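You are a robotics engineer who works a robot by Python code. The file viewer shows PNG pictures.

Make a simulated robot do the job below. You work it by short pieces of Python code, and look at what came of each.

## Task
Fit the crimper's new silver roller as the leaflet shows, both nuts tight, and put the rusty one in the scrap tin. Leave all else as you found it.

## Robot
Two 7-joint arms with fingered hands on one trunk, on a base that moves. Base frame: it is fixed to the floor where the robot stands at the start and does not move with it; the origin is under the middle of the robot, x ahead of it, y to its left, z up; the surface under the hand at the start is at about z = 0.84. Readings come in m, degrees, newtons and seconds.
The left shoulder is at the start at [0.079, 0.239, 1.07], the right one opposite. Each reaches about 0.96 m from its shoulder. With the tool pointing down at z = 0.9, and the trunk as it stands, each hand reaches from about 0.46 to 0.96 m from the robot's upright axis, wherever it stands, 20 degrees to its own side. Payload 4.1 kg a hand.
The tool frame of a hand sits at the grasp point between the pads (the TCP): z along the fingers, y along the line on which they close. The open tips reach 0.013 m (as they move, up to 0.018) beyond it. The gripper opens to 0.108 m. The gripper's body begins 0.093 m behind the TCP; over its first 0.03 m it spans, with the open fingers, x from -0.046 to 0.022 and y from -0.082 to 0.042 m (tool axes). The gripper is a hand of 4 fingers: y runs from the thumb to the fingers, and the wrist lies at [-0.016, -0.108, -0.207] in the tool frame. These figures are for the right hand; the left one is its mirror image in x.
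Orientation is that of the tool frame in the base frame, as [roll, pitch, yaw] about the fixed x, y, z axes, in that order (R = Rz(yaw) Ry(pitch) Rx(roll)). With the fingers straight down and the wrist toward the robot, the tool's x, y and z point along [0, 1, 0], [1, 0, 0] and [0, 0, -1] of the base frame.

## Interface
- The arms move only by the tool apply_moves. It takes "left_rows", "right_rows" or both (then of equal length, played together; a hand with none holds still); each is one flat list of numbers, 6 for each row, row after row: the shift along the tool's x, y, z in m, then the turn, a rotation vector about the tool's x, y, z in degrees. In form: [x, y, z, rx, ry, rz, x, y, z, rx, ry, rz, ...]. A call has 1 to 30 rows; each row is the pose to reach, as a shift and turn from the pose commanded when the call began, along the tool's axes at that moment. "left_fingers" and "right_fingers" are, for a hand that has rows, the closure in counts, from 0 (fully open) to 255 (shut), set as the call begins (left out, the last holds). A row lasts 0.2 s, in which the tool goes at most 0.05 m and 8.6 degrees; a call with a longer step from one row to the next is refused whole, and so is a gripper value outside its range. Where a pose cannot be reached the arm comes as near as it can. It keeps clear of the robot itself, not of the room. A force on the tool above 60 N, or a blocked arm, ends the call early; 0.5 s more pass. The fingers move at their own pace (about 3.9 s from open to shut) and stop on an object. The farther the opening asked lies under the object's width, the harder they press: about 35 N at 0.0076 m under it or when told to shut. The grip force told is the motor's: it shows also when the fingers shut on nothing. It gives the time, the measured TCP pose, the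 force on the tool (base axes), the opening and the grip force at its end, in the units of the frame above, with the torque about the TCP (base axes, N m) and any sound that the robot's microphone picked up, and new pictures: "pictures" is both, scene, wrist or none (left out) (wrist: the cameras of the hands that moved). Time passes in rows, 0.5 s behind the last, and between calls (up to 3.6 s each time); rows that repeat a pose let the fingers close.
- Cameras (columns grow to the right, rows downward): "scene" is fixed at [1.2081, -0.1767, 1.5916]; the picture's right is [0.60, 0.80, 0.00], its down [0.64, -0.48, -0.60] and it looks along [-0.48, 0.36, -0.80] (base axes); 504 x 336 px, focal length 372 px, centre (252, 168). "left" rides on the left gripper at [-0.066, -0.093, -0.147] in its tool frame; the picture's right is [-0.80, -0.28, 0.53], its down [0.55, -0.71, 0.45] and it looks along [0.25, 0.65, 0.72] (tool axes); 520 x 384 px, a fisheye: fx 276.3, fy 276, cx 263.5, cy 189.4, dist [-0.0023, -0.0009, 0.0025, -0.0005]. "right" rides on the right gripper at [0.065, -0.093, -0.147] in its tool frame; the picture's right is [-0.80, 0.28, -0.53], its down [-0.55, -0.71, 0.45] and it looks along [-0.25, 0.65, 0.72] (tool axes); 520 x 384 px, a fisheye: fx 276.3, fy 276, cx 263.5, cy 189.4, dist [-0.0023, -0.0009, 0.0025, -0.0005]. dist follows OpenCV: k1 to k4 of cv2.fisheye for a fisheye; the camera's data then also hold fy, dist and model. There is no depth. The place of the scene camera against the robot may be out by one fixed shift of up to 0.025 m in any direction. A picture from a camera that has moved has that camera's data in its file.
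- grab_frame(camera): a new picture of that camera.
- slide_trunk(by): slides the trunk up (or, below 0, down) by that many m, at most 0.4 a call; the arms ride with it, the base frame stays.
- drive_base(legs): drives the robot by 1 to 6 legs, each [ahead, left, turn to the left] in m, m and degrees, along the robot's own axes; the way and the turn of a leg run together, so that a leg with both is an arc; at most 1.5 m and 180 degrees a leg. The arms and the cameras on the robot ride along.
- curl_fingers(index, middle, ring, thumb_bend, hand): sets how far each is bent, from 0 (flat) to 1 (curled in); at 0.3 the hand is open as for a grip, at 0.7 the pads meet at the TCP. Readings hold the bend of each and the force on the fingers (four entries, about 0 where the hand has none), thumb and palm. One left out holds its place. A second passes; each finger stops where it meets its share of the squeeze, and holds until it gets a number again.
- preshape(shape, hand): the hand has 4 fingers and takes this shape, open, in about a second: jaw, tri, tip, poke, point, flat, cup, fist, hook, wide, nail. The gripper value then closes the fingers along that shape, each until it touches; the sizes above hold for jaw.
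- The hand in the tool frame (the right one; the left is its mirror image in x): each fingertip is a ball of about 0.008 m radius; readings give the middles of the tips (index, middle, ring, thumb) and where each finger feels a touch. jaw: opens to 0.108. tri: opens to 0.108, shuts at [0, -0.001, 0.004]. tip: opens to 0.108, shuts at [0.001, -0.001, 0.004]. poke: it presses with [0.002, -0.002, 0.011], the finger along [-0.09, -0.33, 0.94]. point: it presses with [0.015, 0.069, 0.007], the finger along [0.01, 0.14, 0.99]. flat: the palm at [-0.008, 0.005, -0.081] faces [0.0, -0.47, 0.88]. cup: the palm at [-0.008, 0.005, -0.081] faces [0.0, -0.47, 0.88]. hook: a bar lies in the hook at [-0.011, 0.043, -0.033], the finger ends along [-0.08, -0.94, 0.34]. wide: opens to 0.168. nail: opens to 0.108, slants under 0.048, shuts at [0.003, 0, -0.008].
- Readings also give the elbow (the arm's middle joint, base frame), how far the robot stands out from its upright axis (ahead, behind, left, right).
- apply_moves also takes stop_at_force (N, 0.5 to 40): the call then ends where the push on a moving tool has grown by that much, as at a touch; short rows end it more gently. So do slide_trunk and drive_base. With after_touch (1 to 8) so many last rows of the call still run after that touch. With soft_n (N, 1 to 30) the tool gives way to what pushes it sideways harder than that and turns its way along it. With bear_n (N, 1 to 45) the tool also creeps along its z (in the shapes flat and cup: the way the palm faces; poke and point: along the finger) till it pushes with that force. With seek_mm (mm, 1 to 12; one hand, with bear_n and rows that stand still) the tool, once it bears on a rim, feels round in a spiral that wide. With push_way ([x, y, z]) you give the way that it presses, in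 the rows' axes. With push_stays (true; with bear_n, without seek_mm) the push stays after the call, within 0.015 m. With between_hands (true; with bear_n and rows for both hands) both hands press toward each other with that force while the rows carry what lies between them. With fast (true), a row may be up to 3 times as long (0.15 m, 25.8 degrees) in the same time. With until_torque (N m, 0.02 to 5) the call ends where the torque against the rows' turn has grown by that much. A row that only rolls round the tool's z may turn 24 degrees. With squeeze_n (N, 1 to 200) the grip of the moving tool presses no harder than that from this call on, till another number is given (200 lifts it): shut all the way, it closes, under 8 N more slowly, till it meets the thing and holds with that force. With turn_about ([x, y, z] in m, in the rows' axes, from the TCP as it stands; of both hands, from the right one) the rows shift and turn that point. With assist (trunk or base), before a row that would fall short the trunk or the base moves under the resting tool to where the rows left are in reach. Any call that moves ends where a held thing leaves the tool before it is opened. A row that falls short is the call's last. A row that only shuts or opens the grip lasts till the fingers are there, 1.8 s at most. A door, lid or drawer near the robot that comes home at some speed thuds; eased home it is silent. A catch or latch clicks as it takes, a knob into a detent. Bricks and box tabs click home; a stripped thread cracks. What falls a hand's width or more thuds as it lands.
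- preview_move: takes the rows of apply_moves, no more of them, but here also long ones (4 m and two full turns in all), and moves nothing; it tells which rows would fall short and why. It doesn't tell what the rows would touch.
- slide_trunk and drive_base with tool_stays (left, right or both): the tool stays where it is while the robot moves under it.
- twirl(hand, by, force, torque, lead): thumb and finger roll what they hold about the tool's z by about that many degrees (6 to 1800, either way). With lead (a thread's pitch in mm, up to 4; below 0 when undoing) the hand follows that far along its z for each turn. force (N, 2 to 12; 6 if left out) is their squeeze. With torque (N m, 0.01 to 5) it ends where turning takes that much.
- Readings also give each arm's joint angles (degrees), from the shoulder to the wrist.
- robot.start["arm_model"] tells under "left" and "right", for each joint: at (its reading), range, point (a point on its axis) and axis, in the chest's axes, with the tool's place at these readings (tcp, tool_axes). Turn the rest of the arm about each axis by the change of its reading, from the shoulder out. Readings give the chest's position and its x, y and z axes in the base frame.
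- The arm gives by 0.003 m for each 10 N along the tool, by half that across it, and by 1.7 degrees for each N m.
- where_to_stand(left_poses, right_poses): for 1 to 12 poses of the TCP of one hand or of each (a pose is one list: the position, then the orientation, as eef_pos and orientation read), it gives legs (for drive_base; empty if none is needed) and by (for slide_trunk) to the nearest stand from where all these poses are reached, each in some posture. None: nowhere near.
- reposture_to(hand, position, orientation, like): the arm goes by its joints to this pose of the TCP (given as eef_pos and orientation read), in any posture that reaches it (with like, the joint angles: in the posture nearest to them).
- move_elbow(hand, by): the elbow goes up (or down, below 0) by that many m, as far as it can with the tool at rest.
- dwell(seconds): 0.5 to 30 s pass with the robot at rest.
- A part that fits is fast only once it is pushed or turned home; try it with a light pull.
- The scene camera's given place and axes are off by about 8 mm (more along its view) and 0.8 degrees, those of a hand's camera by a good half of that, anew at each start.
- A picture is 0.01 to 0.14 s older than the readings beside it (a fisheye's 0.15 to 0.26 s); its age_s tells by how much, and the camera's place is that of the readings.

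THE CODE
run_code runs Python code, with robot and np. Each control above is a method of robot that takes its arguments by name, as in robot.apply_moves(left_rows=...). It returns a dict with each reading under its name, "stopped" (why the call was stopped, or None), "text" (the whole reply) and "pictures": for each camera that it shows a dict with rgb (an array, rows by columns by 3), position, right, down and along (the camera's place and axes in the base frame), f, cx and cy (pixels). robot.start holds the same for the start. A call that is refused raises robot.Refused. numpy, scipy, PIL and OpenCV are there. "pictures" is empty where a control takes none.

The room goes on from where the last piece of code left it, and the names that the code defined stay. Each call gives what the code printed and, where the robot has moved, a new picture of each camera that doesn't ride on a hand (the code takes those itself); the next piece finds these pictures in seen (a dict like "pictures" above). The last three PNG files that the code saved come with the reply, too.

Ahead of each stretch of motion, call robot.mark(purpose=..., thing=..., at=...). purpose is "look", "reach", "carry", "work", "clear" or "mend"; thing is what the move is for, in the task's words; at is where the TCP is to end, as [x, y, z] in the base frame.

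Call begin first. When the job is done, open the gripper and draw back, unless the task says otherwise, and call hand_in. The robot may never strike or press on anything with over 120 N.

Request:
begin()

```text
The code runs in /workdir/runs/start0.
t: 0.0
left_eef_pos: [0.5279, 0.4208, 0.9935]
left_orientation: [-179.8, 0.1, 90.0]
left_wrist_force: [0.3, -0.5, 0.4]
left_ft_torque: [-0.03, -0.05, -0.01]
left_grip_width: 0.1074
left_grasp_force: 0.1
left_shape: jaw
left_bend: [0.3, 0.3, 0.3, 0.3]
left_finger forces: [0.0, 0.0, 0.0, 0.0, 0.1, 0.0]
left_fingertips: [[-0.0092, 0.0607, 0.0044], [0.0094, 0.0622, 0.0036], [0.028, 0.0618, 0.0001], [0.0062, -0.061, 0.0017]]
left_joint angles: [24.5, 74.5, 6.3, 131.9, 71.3, -96.3, 44.8]
left_elbow: [0.1948, 0.5978, 1.0011]
right_eef_pos: [0.5574, -0.0693, 1.0813]
right_orientation: [-179.9, 0.1, 89.9]
right_wrist_force: [-1.2, 0.5, 0.7]
right_ft_torque: [-0.01, -0.02, 0.02]
right_grip_width: 0.108
right_grasp_force: 0.0
right_shape: jaw
right_bend: [0.3, 0.3, 0.3, 0.3]
right_finger forces: [0.0, 0.1, 0.0, 0.0, 0.1, 0.1]
right_fingertips: [[0.0092, 0.0614, 0.0032], [-0.0102, 0.0616, 0.0037], [-0.0275, 0.0624, 0.0002], [-0.0067, -0.0618, 0.0018]]
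right_joint angles: [96.9, 52.6, -54.0, 105.8, -104.1, 99.6, -109.2]
right_elbow: [0.4136, -0.4051, 1.2056]
trunk travel left (down, up): [-0.575, 0.365]
robot x, y, heading: [-0.0011, -0.0005, 0.1]
stands out: [0.639, 0.289, 0.683, 0.478]
chest position: [0.0038, 0.0012, 1.0686]
chest axes: [[1.0, 0.0, -0.0036], [0.0, 1.0, -0.0012], [0.0036, 0.0012, 1.0]]
at 0 s; pictures: scene
```

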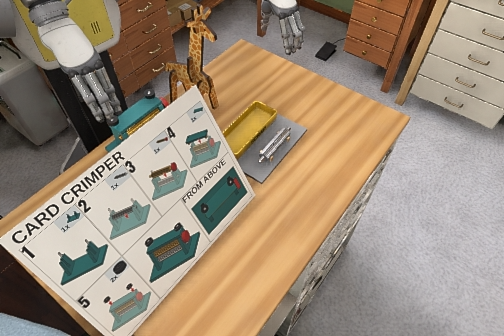

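```python
from PIL import Image
import cv2
print(robot.start.keys())
print(robot.start['arm_model'])
P={}
for c in ['scene','left','right']:
    r=robot.grab_frame(camera=c)
    p=r['pictures'][c]; P[c]=p
    print({k:v for k,v in p.items() if k!='rgb'})
    im=Image.fromarray(p['rgb']); im=im.resize((im.width*3,im.height*3),Image.LANCZOS); im.save(c+'.png')
```

```text
dict_keys(['stopped', 'text', 't', 'left_eef_pos', 'left_orientation', 'left_wrist_force', 'left_ft_torque', 'left_grip_width', 'left_grasp_force', 'left_shape', 'left_bend', 'left_finger forces', 'left_fingertips', 'left_joint angles', 'left_elbow', 'right_eef_pos', 'right_orientation', 'right_wrist_force', 'right_ft_torque', 'right_grip_width', 'right_grasp_force', 'right_shape', 'right_bend', 'right_finger forces', 'right_fingertips', 'right_joint angles', 'right_elbow', 'trunk travel left (down, up)', 'robot x, y, heading', 'stands out', 'chest position', 'chest axes', 'pictures', 'arm_model'])
{'left': {'at': [24.47, 74.52, 6.32, 131.85, 71.27, -96.3, 44.78], 'range': [[-66.0, 170.0], [-23.0, 147.0], [-147.0, 147.0], [2.0, 144.0], [-164.0, 164.0], [-115.0, 115.0], [-172.0, 172.0]], 'point': [[0.0661, 0.1643, 0.0007], [0.0751, 0.2374, 0.0027], [0.1009, 0.3464, -0.0224], [0.1883, 0.5981, -0.0653], [0.264, 0.5445, -0.0058], [0.4114, 0.4333, 0.1376], [0.4448, 0.4334, 0.0939]], 'axis': [[0.0011, -0.955, -0.2967], [0.9088, -0.1229, 0.3988], [-0.2243, -0.9497, 0.2186], [0.4499, -0.2999, -0.8413], [-0.4942, 0.701, -0.5142], [-0.56, -0.7091, -0.4285], [-0.6067, -0.0012, 0.7949]], 'slides': [False, False, False, False, False, False, False], 'tcp': [0.5209, 0.4174, -0.0687], 'tool_axes': [[0.0, 1.0, 0.0015], [1.0, 0.0, 0.0061], [0.0061, 0.0015, -1.0]]}, 'right': {'at': [96.94, 52.63, -53.98, 105.84, -104.12, 99.56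, -109.24], 'range': [[-66.0, 170.0], [-23.0, 147.0], [-147.0, 147.0], [2.0, 144.0], [-164.0, 164.0], [-115.0, 115.0], [-172.0, 172.0]], 'point': [[0.0661, -0.167, 0.0003], [0.0876, -0.2334, 0.0236], [0.1804, -0.2937, 0.0544], [0.4093, -0.4087, 0.1393], [0.4538, -0.3192, 0.186], [0.4403, -0.0888, 0.2229], [0.4736, -0.0887, 0.1792]], 'axis': [[-0.0011, -0.9557, 0.2943], [0.1243, -0.2922, -0.9483], [0.8078, -0.5251, 0.2677], [-0.4394, -0.2337, 0.8674], [0.1575, 0.9306, 0.3305], [-0.7505, 0.3303, -0.5724], [0.6068, 0.0012, -0.7949]], 'slides': [False, False, False, False, False, False, False], 'tcp': [0.5498, -0.0723, 0.0166], 'tool_axes': [[-0.0001, 1.0, 0.0015], [1.0, 0.0, 0.0062], [0.0062, 0.0015, -1.0]]}}
{'position': array([ 1.2081, -0.1767,  1.5916]), 'right': array([0.5997, 0.8003, 0.    ]), 'down': array([ 0.6399, -0.4795, -0.6005]), 'along': array([-0.4805,  0.3601, -0.7996]), 'f': 372.5, 'cx': 252.0, 'cy': 168.0, 'age_s': 0.043}
{'position': array([0.4351, 0.3553, 1.142 ]), 'right': array([-0.2841, -0.7994, -0.5295]), 'down': array([-0.7069,  0.5476, -0.4476]), 'along': array([ 0.6478,  0.2472, -0.7206]), 'f': 276.3, 'cx': 263.5, 'cy': 189.4, 'fy': 276.0, 'dist': array([-0.0023, -0.0009,  0.0025, -0.0005]), 'model': 'fisheye', 'age_s': 0.221}
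{'position': array([ 0.4658, -0.0036,  1.2277]), 'right': array([ 0.2823, -0.798 ,  0.5326]), 'down': array([-0.7076, -0.5481, -0.446 ]), 'along': array([ 0.6478, -0.2509, -0.7194]), 'f': 276.3, 'cx': 263.5, 'cy': 189.4, 'fy': 276.0, 'dist': array([-0.0023, -0.0009,  0.0025, -0.0005]), 'model': 'fisheye', 'age_s': 0.204}
at 0 s; pictures: scene.png, left.png, right.png
```

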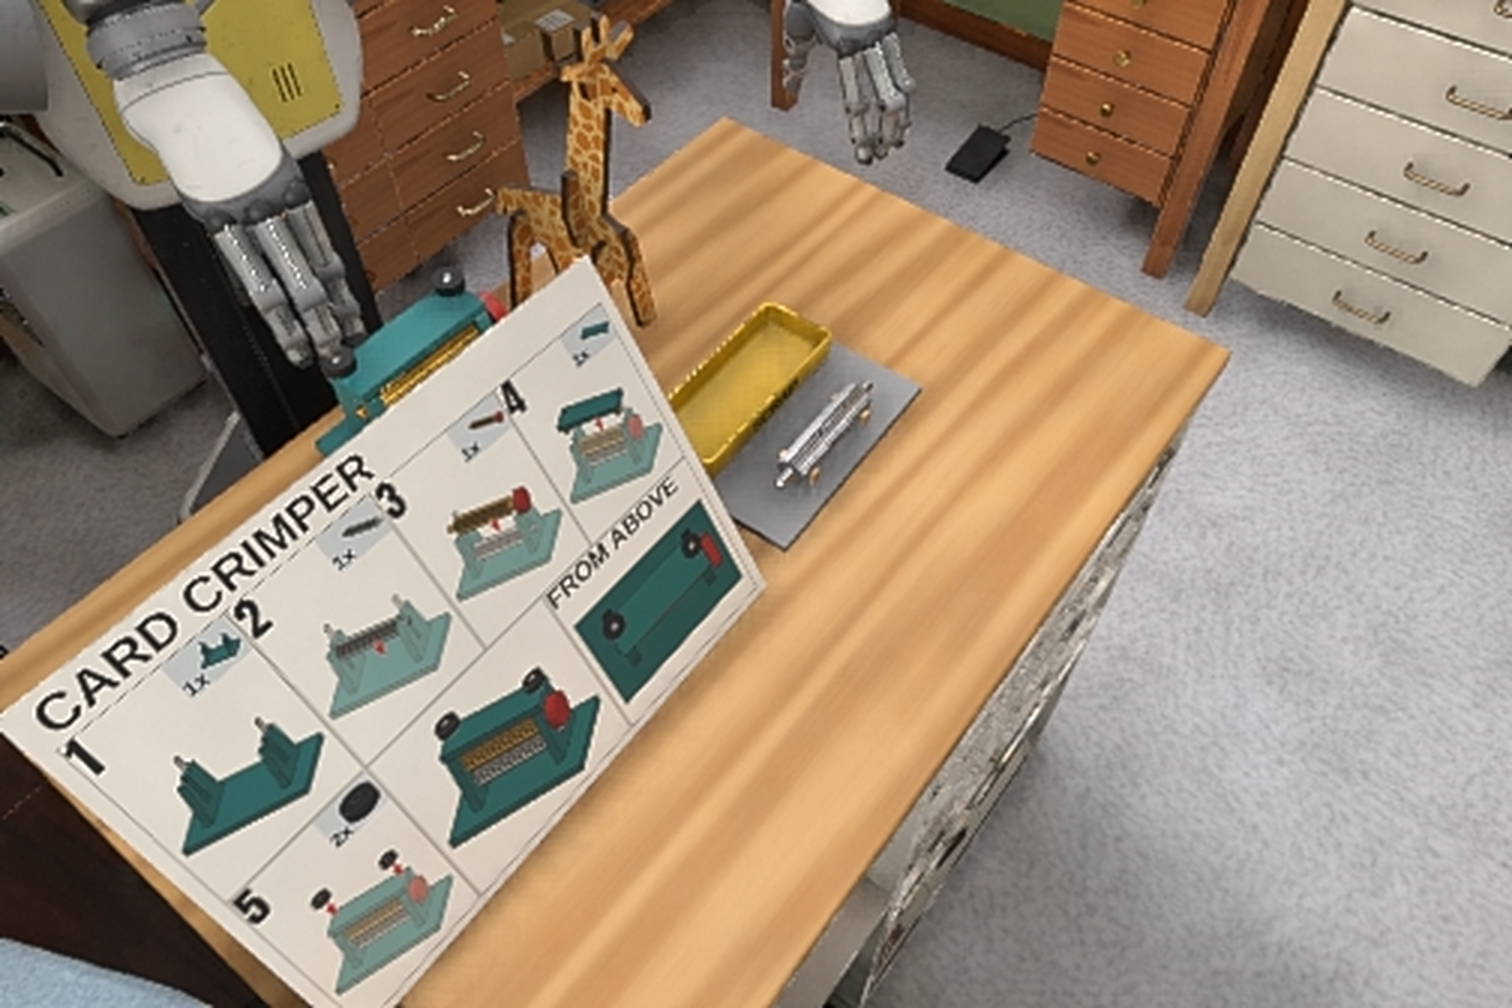

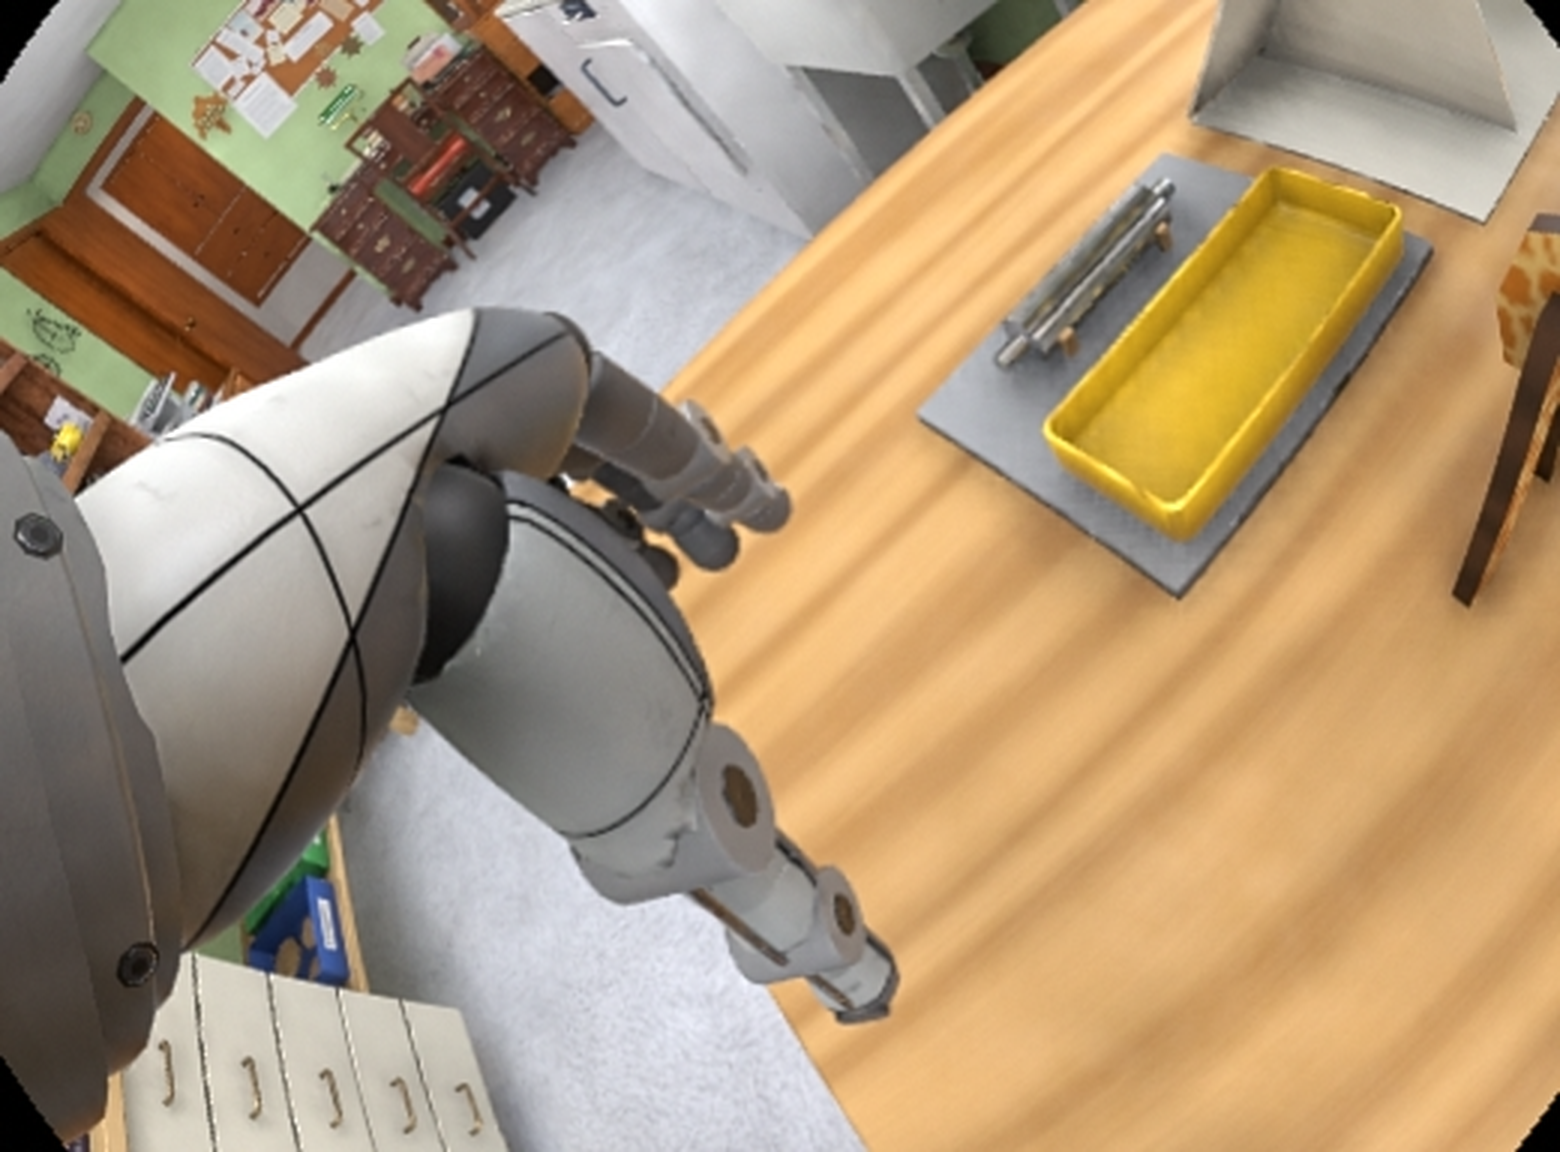

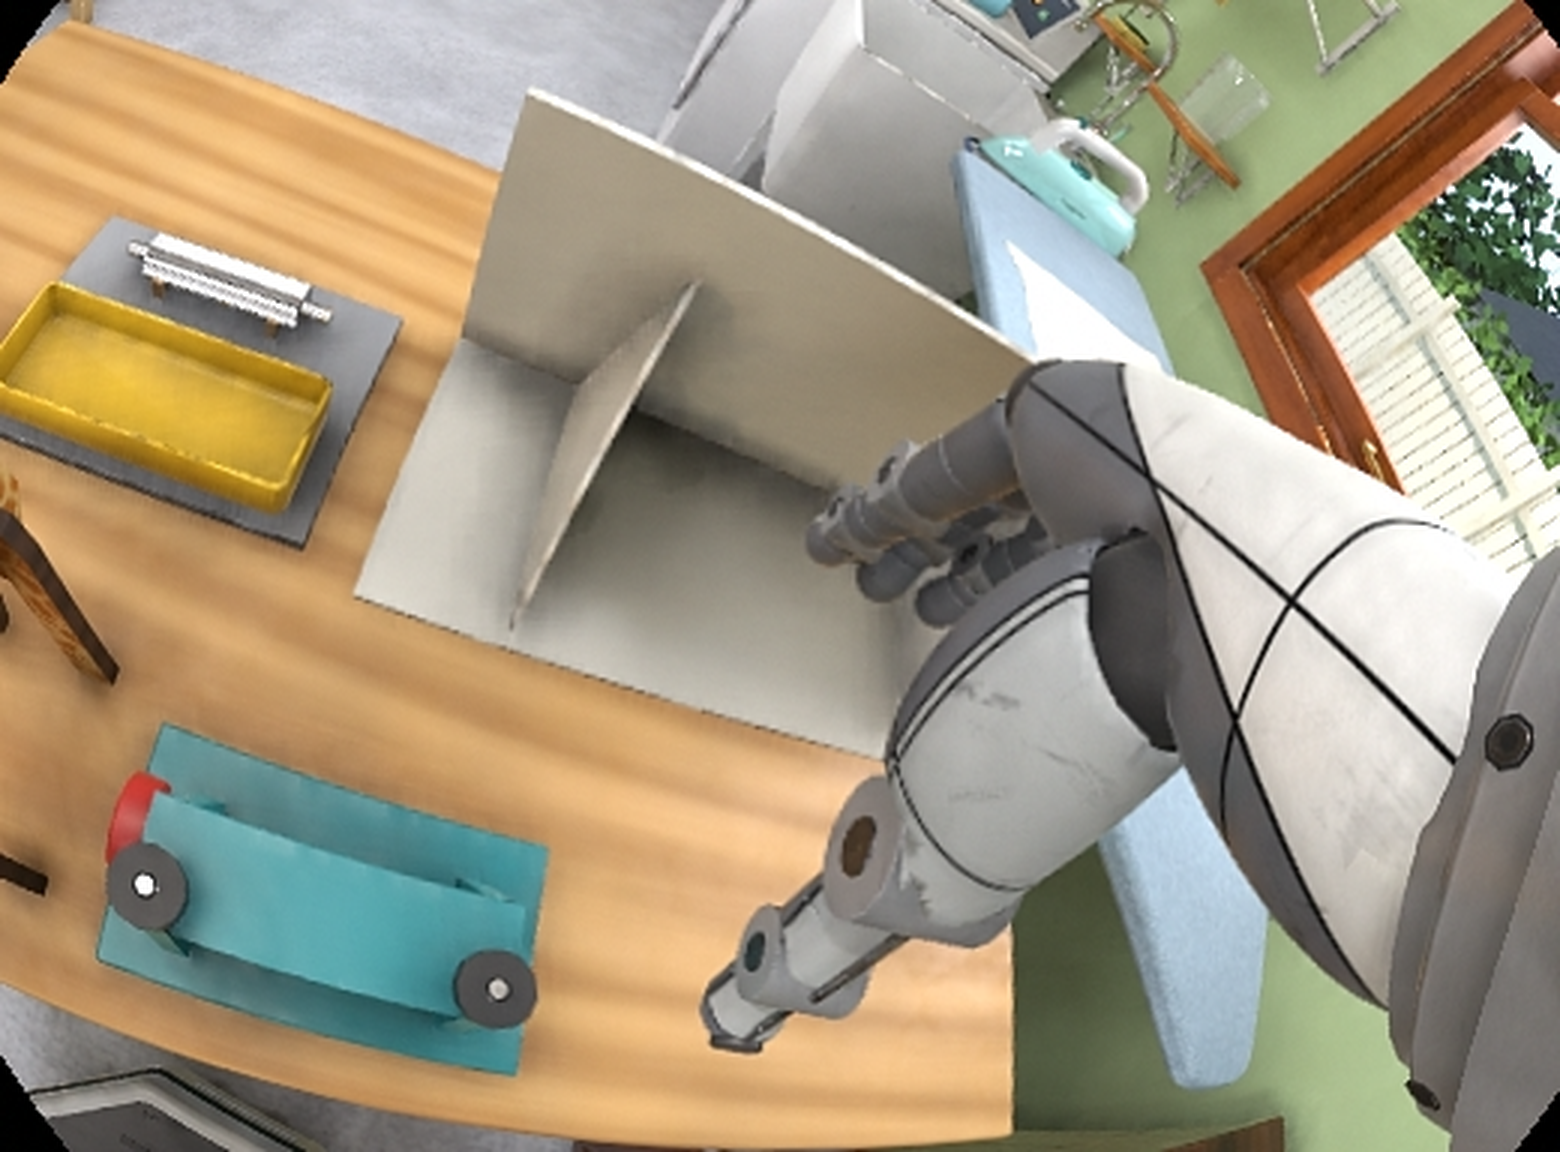

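```python
def grab(c,n=1):
    ims=[]
    for i in range(n):
        p=robot.grab_frame(camera=c)['pictures'][c]; ims.append(p['rgb'].astype(float))
    p=dict(p); p['rgb']=np.clip(np.mean(ims,0),0,255).astype(np.uint8); 
    if n>1: p['sd']=np.std(ims,0).mean()
    return p
S0=grab('scene',8); print(S0['sd'])
src=np.float32([[0,715],[585,258],[765,583],[350,1060]])/3
W,H=1500,1050
M=cv2.getPerspectiveTransform(src,np.float32([[0,0],[W,0],[W,H],[0,H]]))
Image.fromarray(cv2.warpPerspective(S0['rgb'],M,(W,H),flags=cv2.INTER_LANCZOS4)).save('leaf.png')
def crop(p,x0,y0,x1,y1,s,name):
    im=Image.fromarray(p['rgb'][y0:y1,x0:x1]); im.resize((im.width*s,im.height*s),Image.BICUBIC).save(name)
crop(S0,90,70,190,160,12,'a.png')
crop(S0,130,150,260,295,9,'b.png')
```

```text
0.6905918417969215
at 0 s; pictures: leaf.png, a.png, b.png
```

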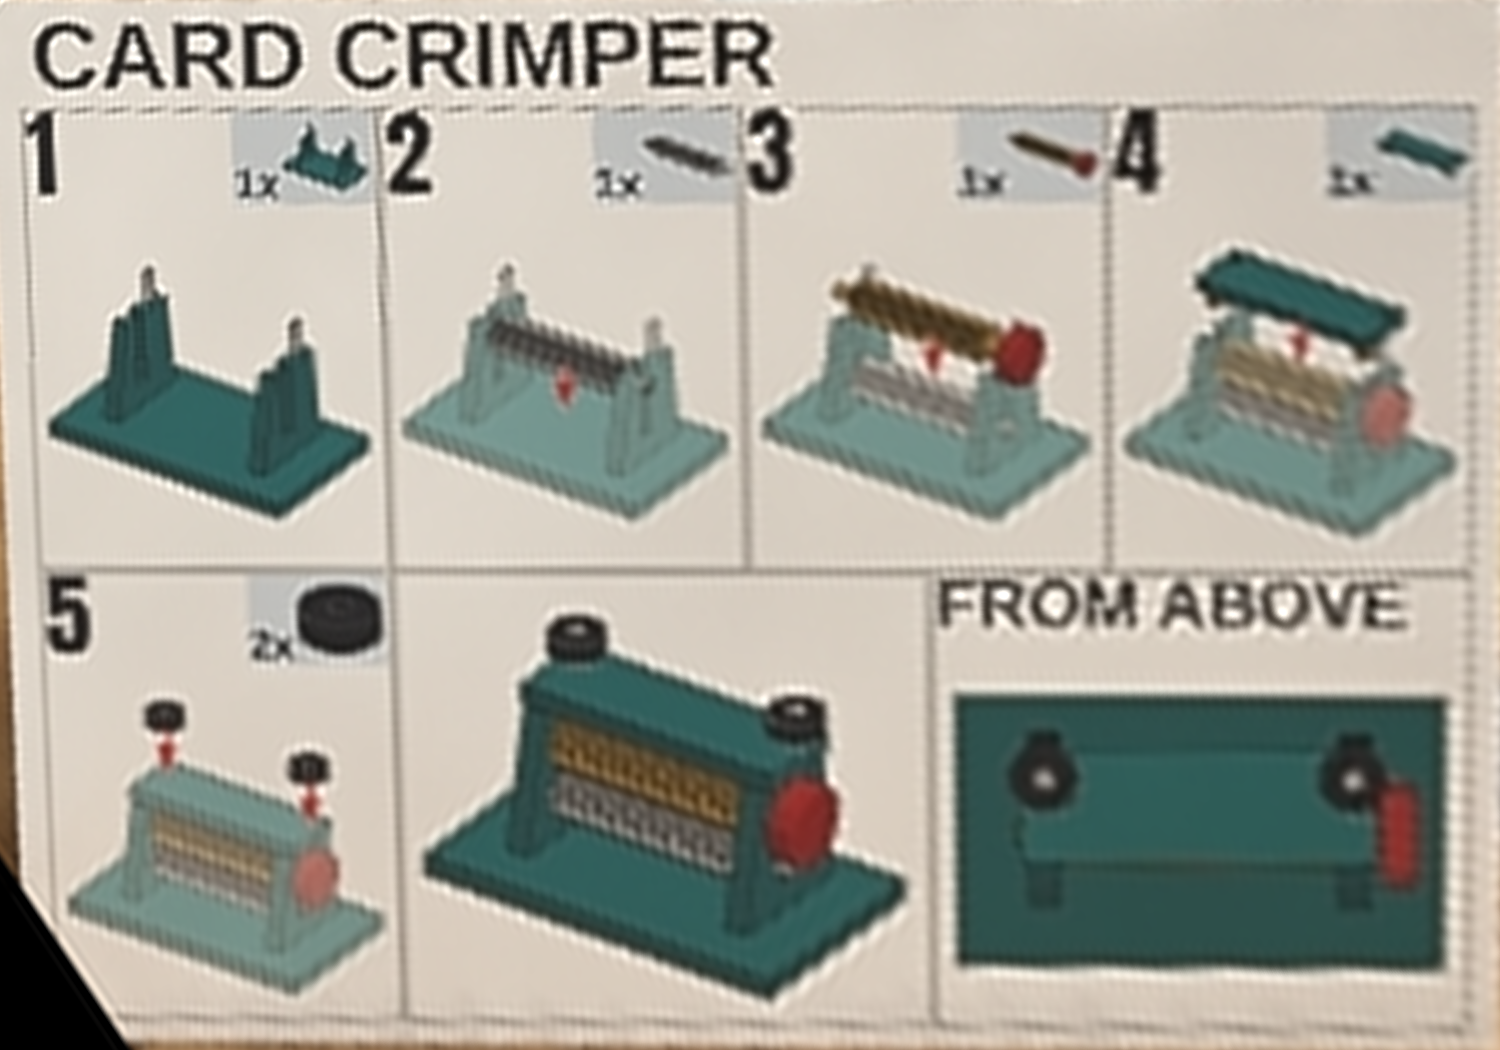

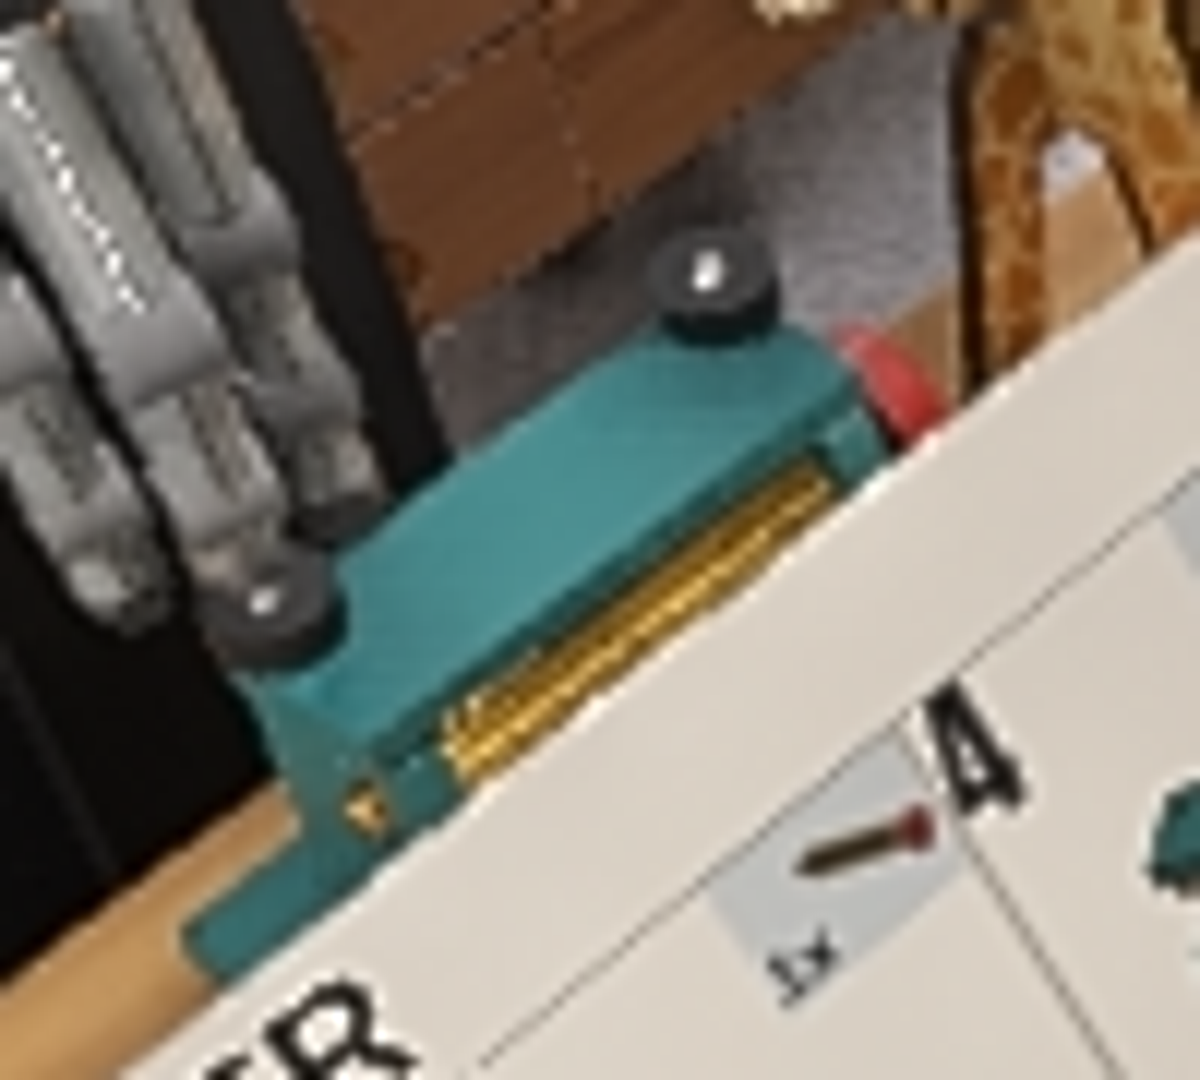

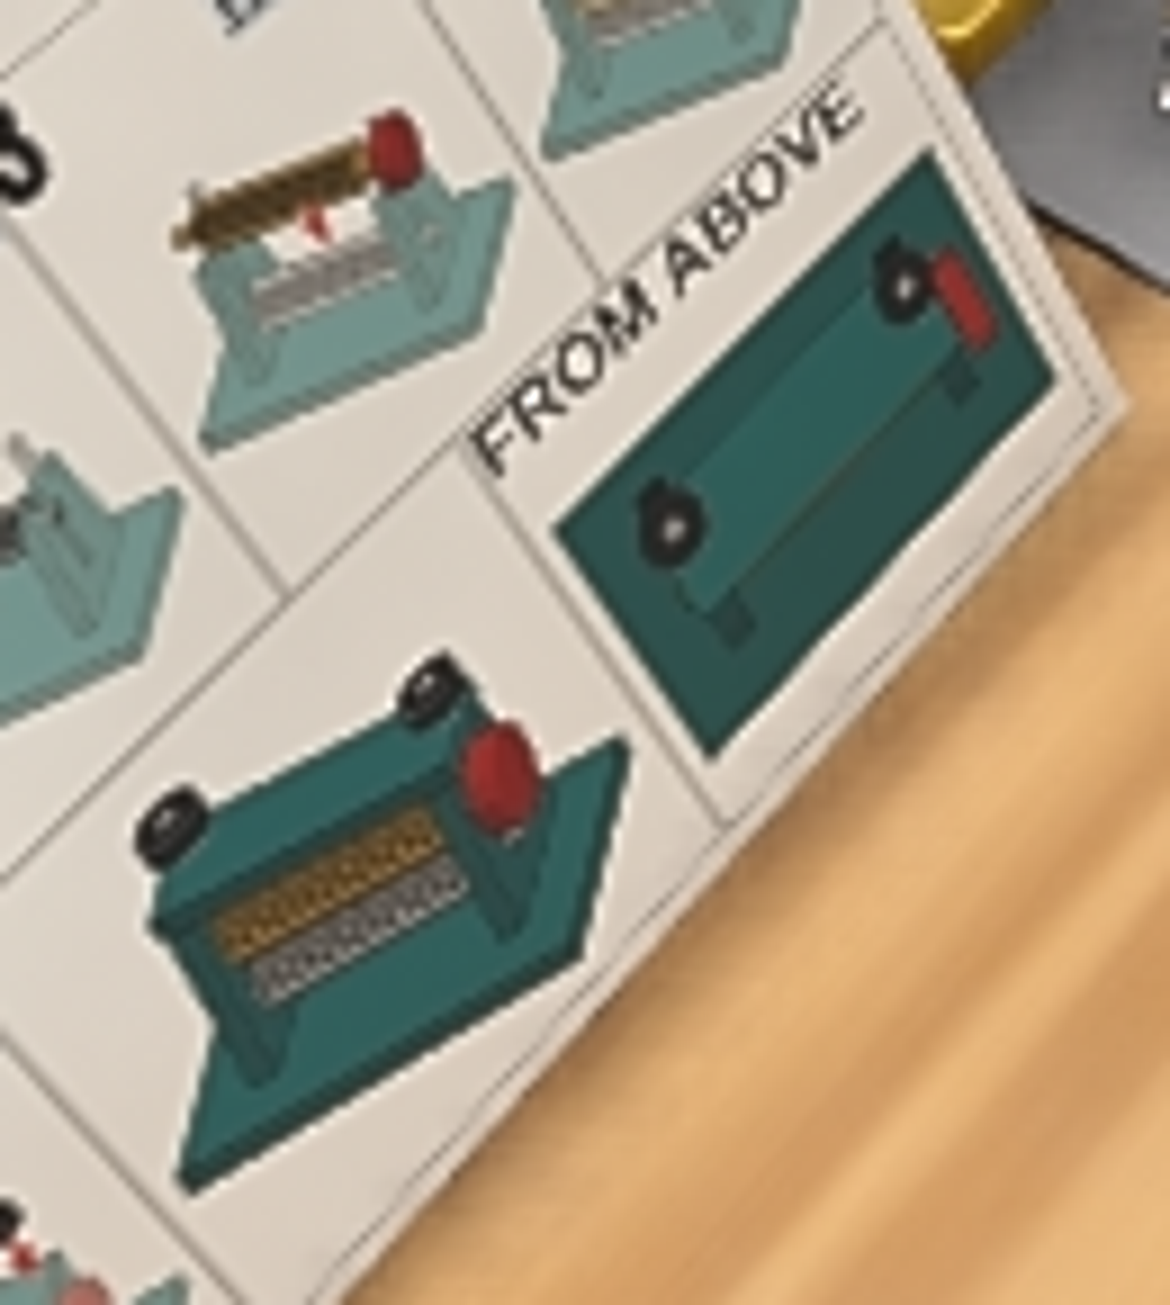

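```python
from scipy.spatial.transform import Rotation as Rot
from scipy.optimize import least_squares
np.set_printoptions(precision=4,suppress=True,linewidth=160)
def camR(p): return np.array([p['right'],p['down'],p['along']]).T
def ray(p,u,v):
    if p.get('model')=='fisheye':
        a=(u-p['cx'])/p['f']; b=(v-p['cy'])/p['fy']; td=np.hypot(a,b); k=p['dist']; t=td
        for i in range(10): t=td/(1+k[0]*t**2+k[1]*t**4+k[2]*t**6+k[3]*t**8)
        d=np.array([np.sin(t)*a/max(td,1e-9),np.sin(t)*b/max(td,1e-9),np.cos(t)])
    else:
        d=np.array([(u-p['cx'])/p['f'],(v-p['cy'])/p['f'],1])
    d=camR(p)@d; return d/np.linalg.norm(d)
def proj(p,X):
    X=np.asarray(X,float); d=(X-p['position'])@camR(p)
    if p.get('model')=='fisheye':
        r=np.hypot(d[...,0],d[...,1]); t=np.arctan2(r,d[...,2]); k=p['dist']
        td=t*(1+k[0]*t**2+k[1]*t**4+k[2]*t**6+k[3]*t**8); r=np.maximum(r,1e-9)
        return np.stack([p['cx']+p['f']*td*d[...,0]/r,p['cy']+p['fy']*td*d[...,1]/r],-1)
    return np.stack([p['cx']+p['f']*d[...,0]/d[...,2],p['cy']+p['f']*d[...,1]/d[...,2]],-1)
def onz(p,u,v,z):
    d=ray(p,u,v); return p['position']+d*(z-p['position'][2])/d[2]
def tri(obs):
    A=np.zeros((3,3));b=np.zeros(3)
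    for p,u,v in obs:
        d=ray(p,u,v); Q=np.eye(3)-np.outer(d,d); A+=Q;b+=Q@p['position']
    X=np.linalg.solve(A,b); return X,[np.round(proj(p,X)-[u,v],1).tolist() for p,u,v in obs]
def ortho(p,z,x0,x1,y0,y1,res,name,grid=0.01):
    # picture: up=+x, left=+y
    xs=np.arange(x1,x0,-res); ys=np.arange(y1,y0,-res)
    Y,X=np.meshgrid(ys,xs); uv=proj(p,np.stack([X,Y,np.full_like(X,z)],-1)).astype(np.float32)
    im=cv2.remap(p['rgb'],uv[...,0],uv[...,1],cv2.INTER_CUBIC)
    if grid:
        ov=im.copy()
        for x in np.arange(np.ceil(x0/grid)*grid,x1,grid):
            r=int(round((x1-x)/res)); cv2.line(ov,(0,r),(im.shape[1],r),(255,255,255),1)
        for y in np.arange(np.ceil(y0/grid)*grid,y1,grid):
            c=int(round((y1-y)/res)); cv2.line(ov,(c,0),(c,im.shape[0]),(255,255,255),1)
        im=cv2.addWeighted(ov,0.3,im,0.7,0)
        for x in np.arange(np.ceil(x0/grid)*grid,x1,grid):
            r=int(round((x1-x)/res)); cv2.putText(im,'%d'%round(x*1000),(2,r+4),0,0.42,(0,0,255),1)
        for y in np.arange(np.ceil(y0/grid)*grid,y1,grid):
            c=int(round((y1-y)/res)); cv2.putText(im,'%d'%round(y*1000),(c-14,12),0,0.42,(0,0,255),1)
    Image.fromarray(im).save(name); return im
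R0=grab('right',6); L0=grab('left',6)
def t3(u,v): return ((u+.5)/3-.5,(v+.5)/3-.5)
print('nutL',tri([(R0,*t3(145,885)),(S0,90+708/12-.5,70+265/12-.5)]))
print('nutR',tri([(R0,*t3(499,989)),(S0,90+262/12-.5,70+596/12-.5)]))
print('mat far-left',tri([(R0,*t3(113,216)),(S0,*t3(921,388)),(L0,*t3(918,414))]))
print('mat far-right',tri([(R0,*t3(402,318)),(S0,*t3(785,547)),(L0,*t3(1163,153))]))
print('mat near-right',tri([(R0,*t3(303,546)),(L0,*t3(1433,246))]))
print('table far left',tri([(R0,*t3(68,22)),(S0,*t3(1230,350))]))
print('rollerL',tri([(R0,*t3(130,247)),(S0,*t3(869,385)),(L0,*t3(1001,360))]))
print('rollerR',tri([(R0,*t3(330,317)),(S0,*t3(780,482)),(L0,*t3(1168,185))]))
print('leaflet top left',tri([(R0,*t3(530,91)),(S0,*t3(585,258))]))
print('stand corner',tri([(R0,*t3(356,597)),(L0,*t3(1484,221))]))
ortho(R0,0.84,0.35,0.95,-0.4,0.4,0.0006,'a.png',0.05)
ortho(L0,0.84,0.35,0.95,-0.2,0.6,0.0006,'b.png',0.05)
crop(R0,20,230,200,370,8,'c.png')
```

```text
nutL (array([0.4617, 0.0524, 0.9432]), [[2.0, 1.9], [0.9, -0.5]])
nutR (array([ 0.494 , -0.0653,  0.9397]), [[1.8, 1.5], [1.0, -0.1]])
mat far-left (array([0.7388, 0.3628, 0.8424]), [[1.7, -0.7], [0.3, -0.9], [1.2, 1.8]])
mat far-right (array([0.8039, 0.1544, 0.8438]), [[2.2, -0.1], [-0.1, -1.1], [-0.3, 1.8]])
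mat near-right (array([0.6392, 0.1044, 0.8473]), [[0.2, -0.5], [0.4, 0.4]])
table far left (array([0.8732, 0.6358, 0.8288]), [[-0.3, -0.5], [-0.3, 0.6]])
rollerL (array([0.7182, 0.3154, 0.8596]), [[2.5, -1.2], [-0.0, -1.0], [1.1, 2.7]])
rollerR (array([0.759 , 0.1819, 0.8604]), [[1.4, -0.8], [-0.6, -0.4], [-0.3, 1.6]])
leaflet top left (array([0.6784, 0.0803, 1.0987]), [[1.8, 2.8], [1.0, -1.2]])
stand corner (array([0.6344, 0.067 , 0.8448]), [[0.2, -0.6], [0.5, 0.4]])
at 0 s; pictures: a.png, b.png, c.png
```

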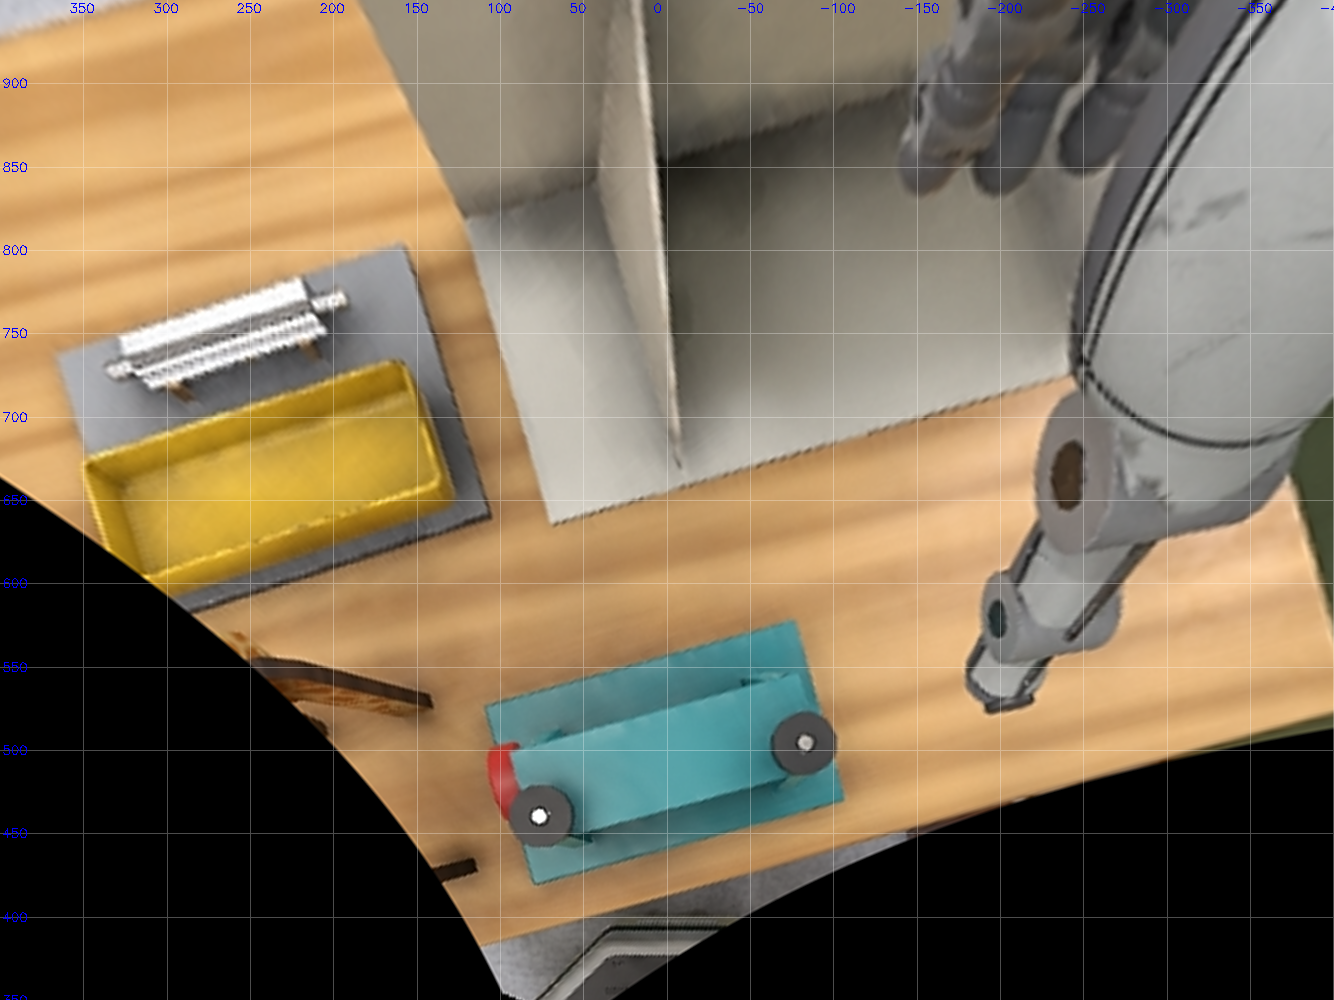

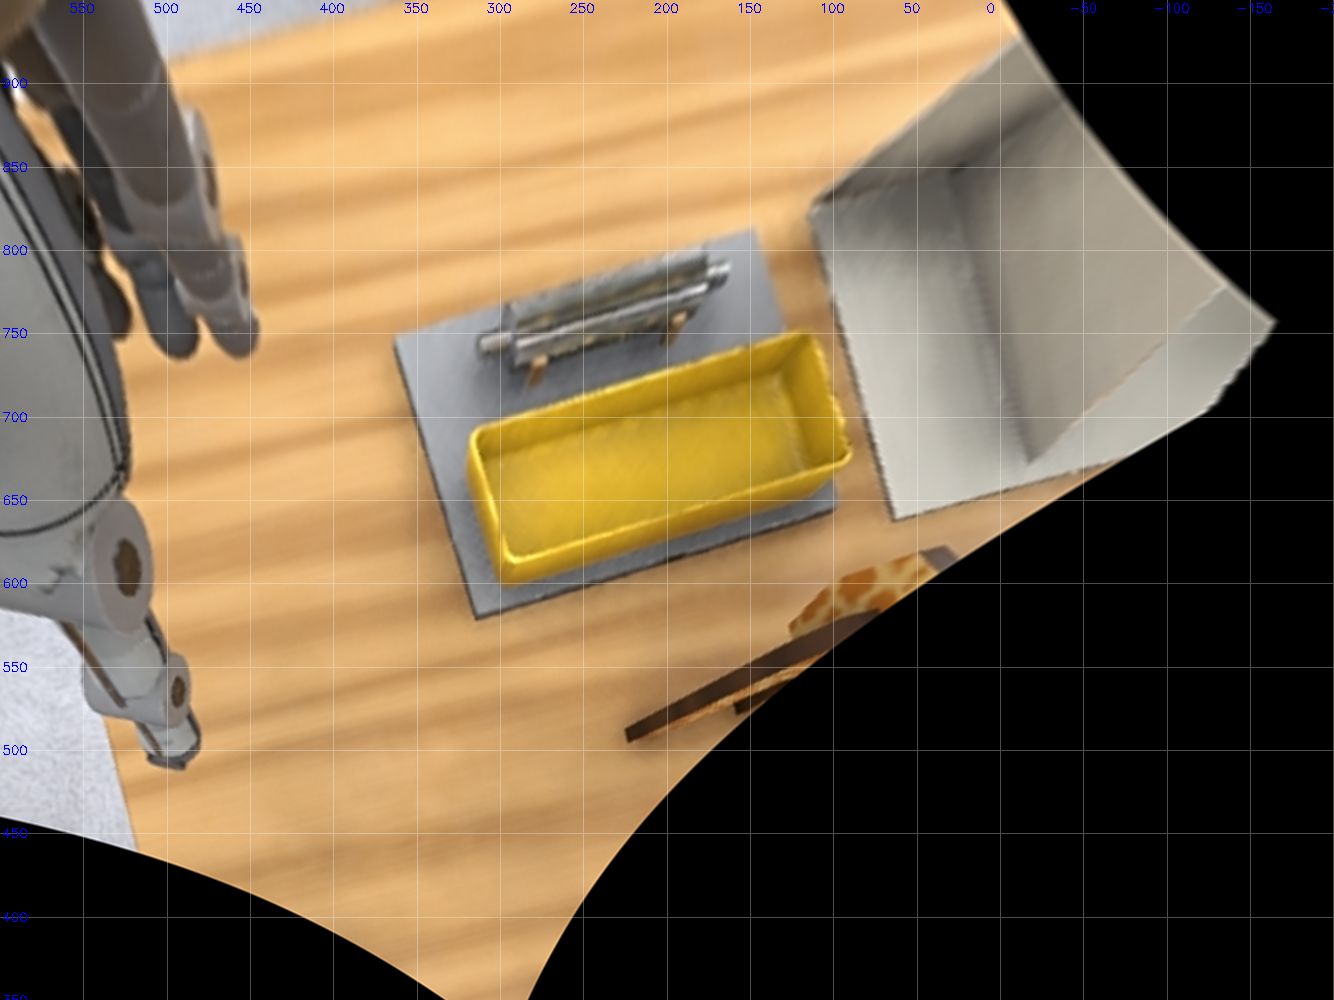

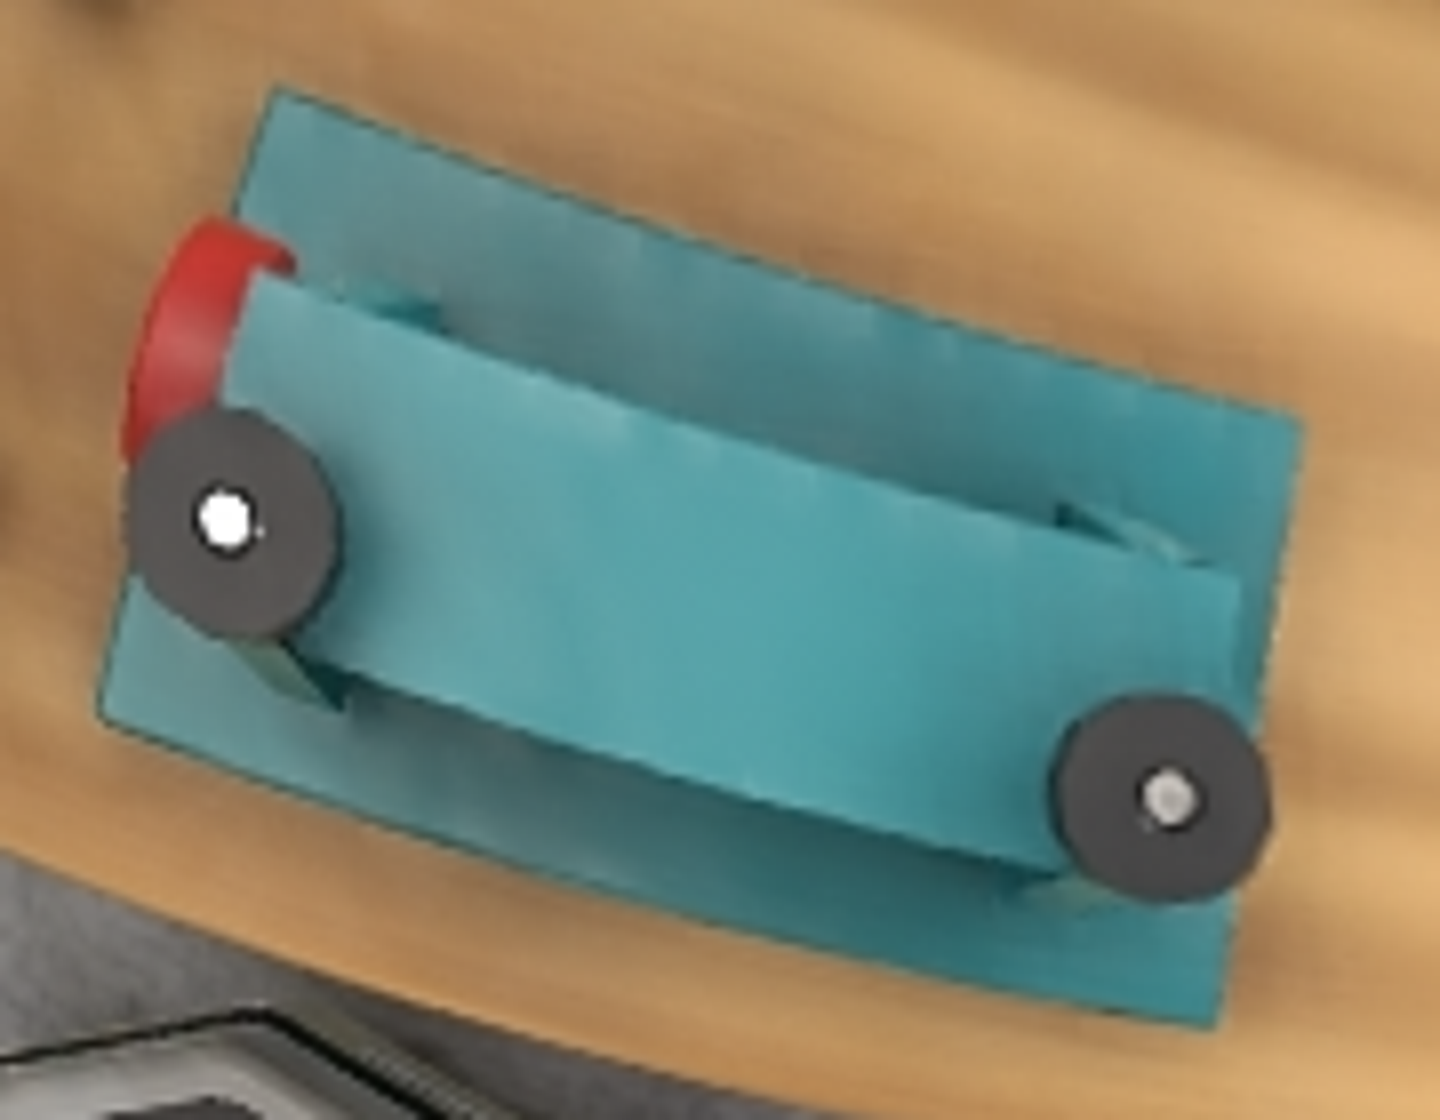

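```python
def onplane(p,u,v,P0,n):
    d=ray(p,u,v); return p['position']+d*((np.array(P0)-p['position'])@n)/(d@n)
a=np.radians(15.2); U=np.array([np.cos(a),np.sin(a),0]); V=np.array([-np.sin(a),np.cos(a),0]); Z=np.array([0,0,1.])
print('foot',onz(S0,*t3(645,325),0.84))
for n,(u,v) in dict(horn=(603,15),horn2=(585,25),earl=(632,27),earr=(560,75),nose=(648,118),tail=(495,200),rump=(520,190),neckbase=(590,200),neckback=(570,100)).items():
    print(n,onplane(S0,*t3(u,v),[0.517,0.182,0.84],V))
crop(S0,150,0,230,120,9,'a.png')
for n,(u,v) in dict(A=(275,85),B=(1303,420),C=(1218,1030),D=(97,718)).items():
    for z in (0.85,):
        X=onz(R0,20+u/8-.5,230+v/8-.5,z); print(n,X,X@U,X@V)
for n,(u,v,z) in dict(brL=(258,265,.928),brR=(1238,573,.928),brN1=(310,655,.928),brN2=(1050,868,.928),sL=(226,518,.942),sR=(1170,797,.942)).items():
    X=onz(R0,20+u/8-.5,230+v/8-.5,z); print(n,X,X@U,X@V)
r=robot.preview_move(right_rows=[0,-0.06,0.08,0,0,-15]); print(r)
```

```text
foot [0.5198 0.2052 0.84  ]
horn [0.5392 0.188  1.1664]
horn2 [0.52   0.1828 1.1519]
earl [0.5659 0.1953 1.1672]
earr [0.4857 0.1735 1.0982]
nose [0.5733 0.1973 1.0978]
tail [0.3711 0.1424 0.9229]
rump [0.4101 0.1529 0.9533]
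neckbase [0.4987 0.177  0.9861]
neckback [0.4926 0.1754 1.0793]
A [0.5252 0.1068 0.85  ] 0.5347794960172177 -0.03467114752823398
B [ 0.5755 -0.0746  0.85  ] 0.5358142608257229 -0.22284419036148376
C [ 0.4702 -0.1041  0.85  ] 0.4264325258472233 -0.22378377770872948
D [0.4205 0.0774 0.85  ] 0.42605495956625455 -0.03555472450931459
brL [0.4919 0.0722 0.928 ] 0.49363056137452543 -0.05924834367835684
brR [ 0.5286 -0.0608  0.928 ] 0.494153274250744 -0.1972581573464013
brN1 [0.4536 0.0407 0.928 ] 0.4483956943225922 -0.07963110110572445
brN2 [ 0.4797 -0.0545  0.928 ] 0.44858148563904443 -0.17838919031185363
sL [0.4622 0.0557 0.942 ] 0.46058299103323425 -0.06743610766810433
sR [ 0.4945 -0.0622  0.942 ] 0.46093321668598664 -0.18967381768316666
{'stopped': None, 'text': 'every row is in reach\nright fingertips at the last pose, as now bent (base frame): [[0.553, -0.046, 0.997], [0.559, -0.064, 0.997], [0.564, -0.082, 1.001], [0.439, -0.093, 0.999]]', 'every row is in reach': '', 'right fingertips at the last pose, as now bent (base frame)': [[0.553, -0.046, 0.997], [0.559, -0.064, 0.997], [0.564, -0.082, 1.001], [0.439, -0.093, 0.999]], 'pictures': {}}
at 0 s; pictures: scene, a.png
```

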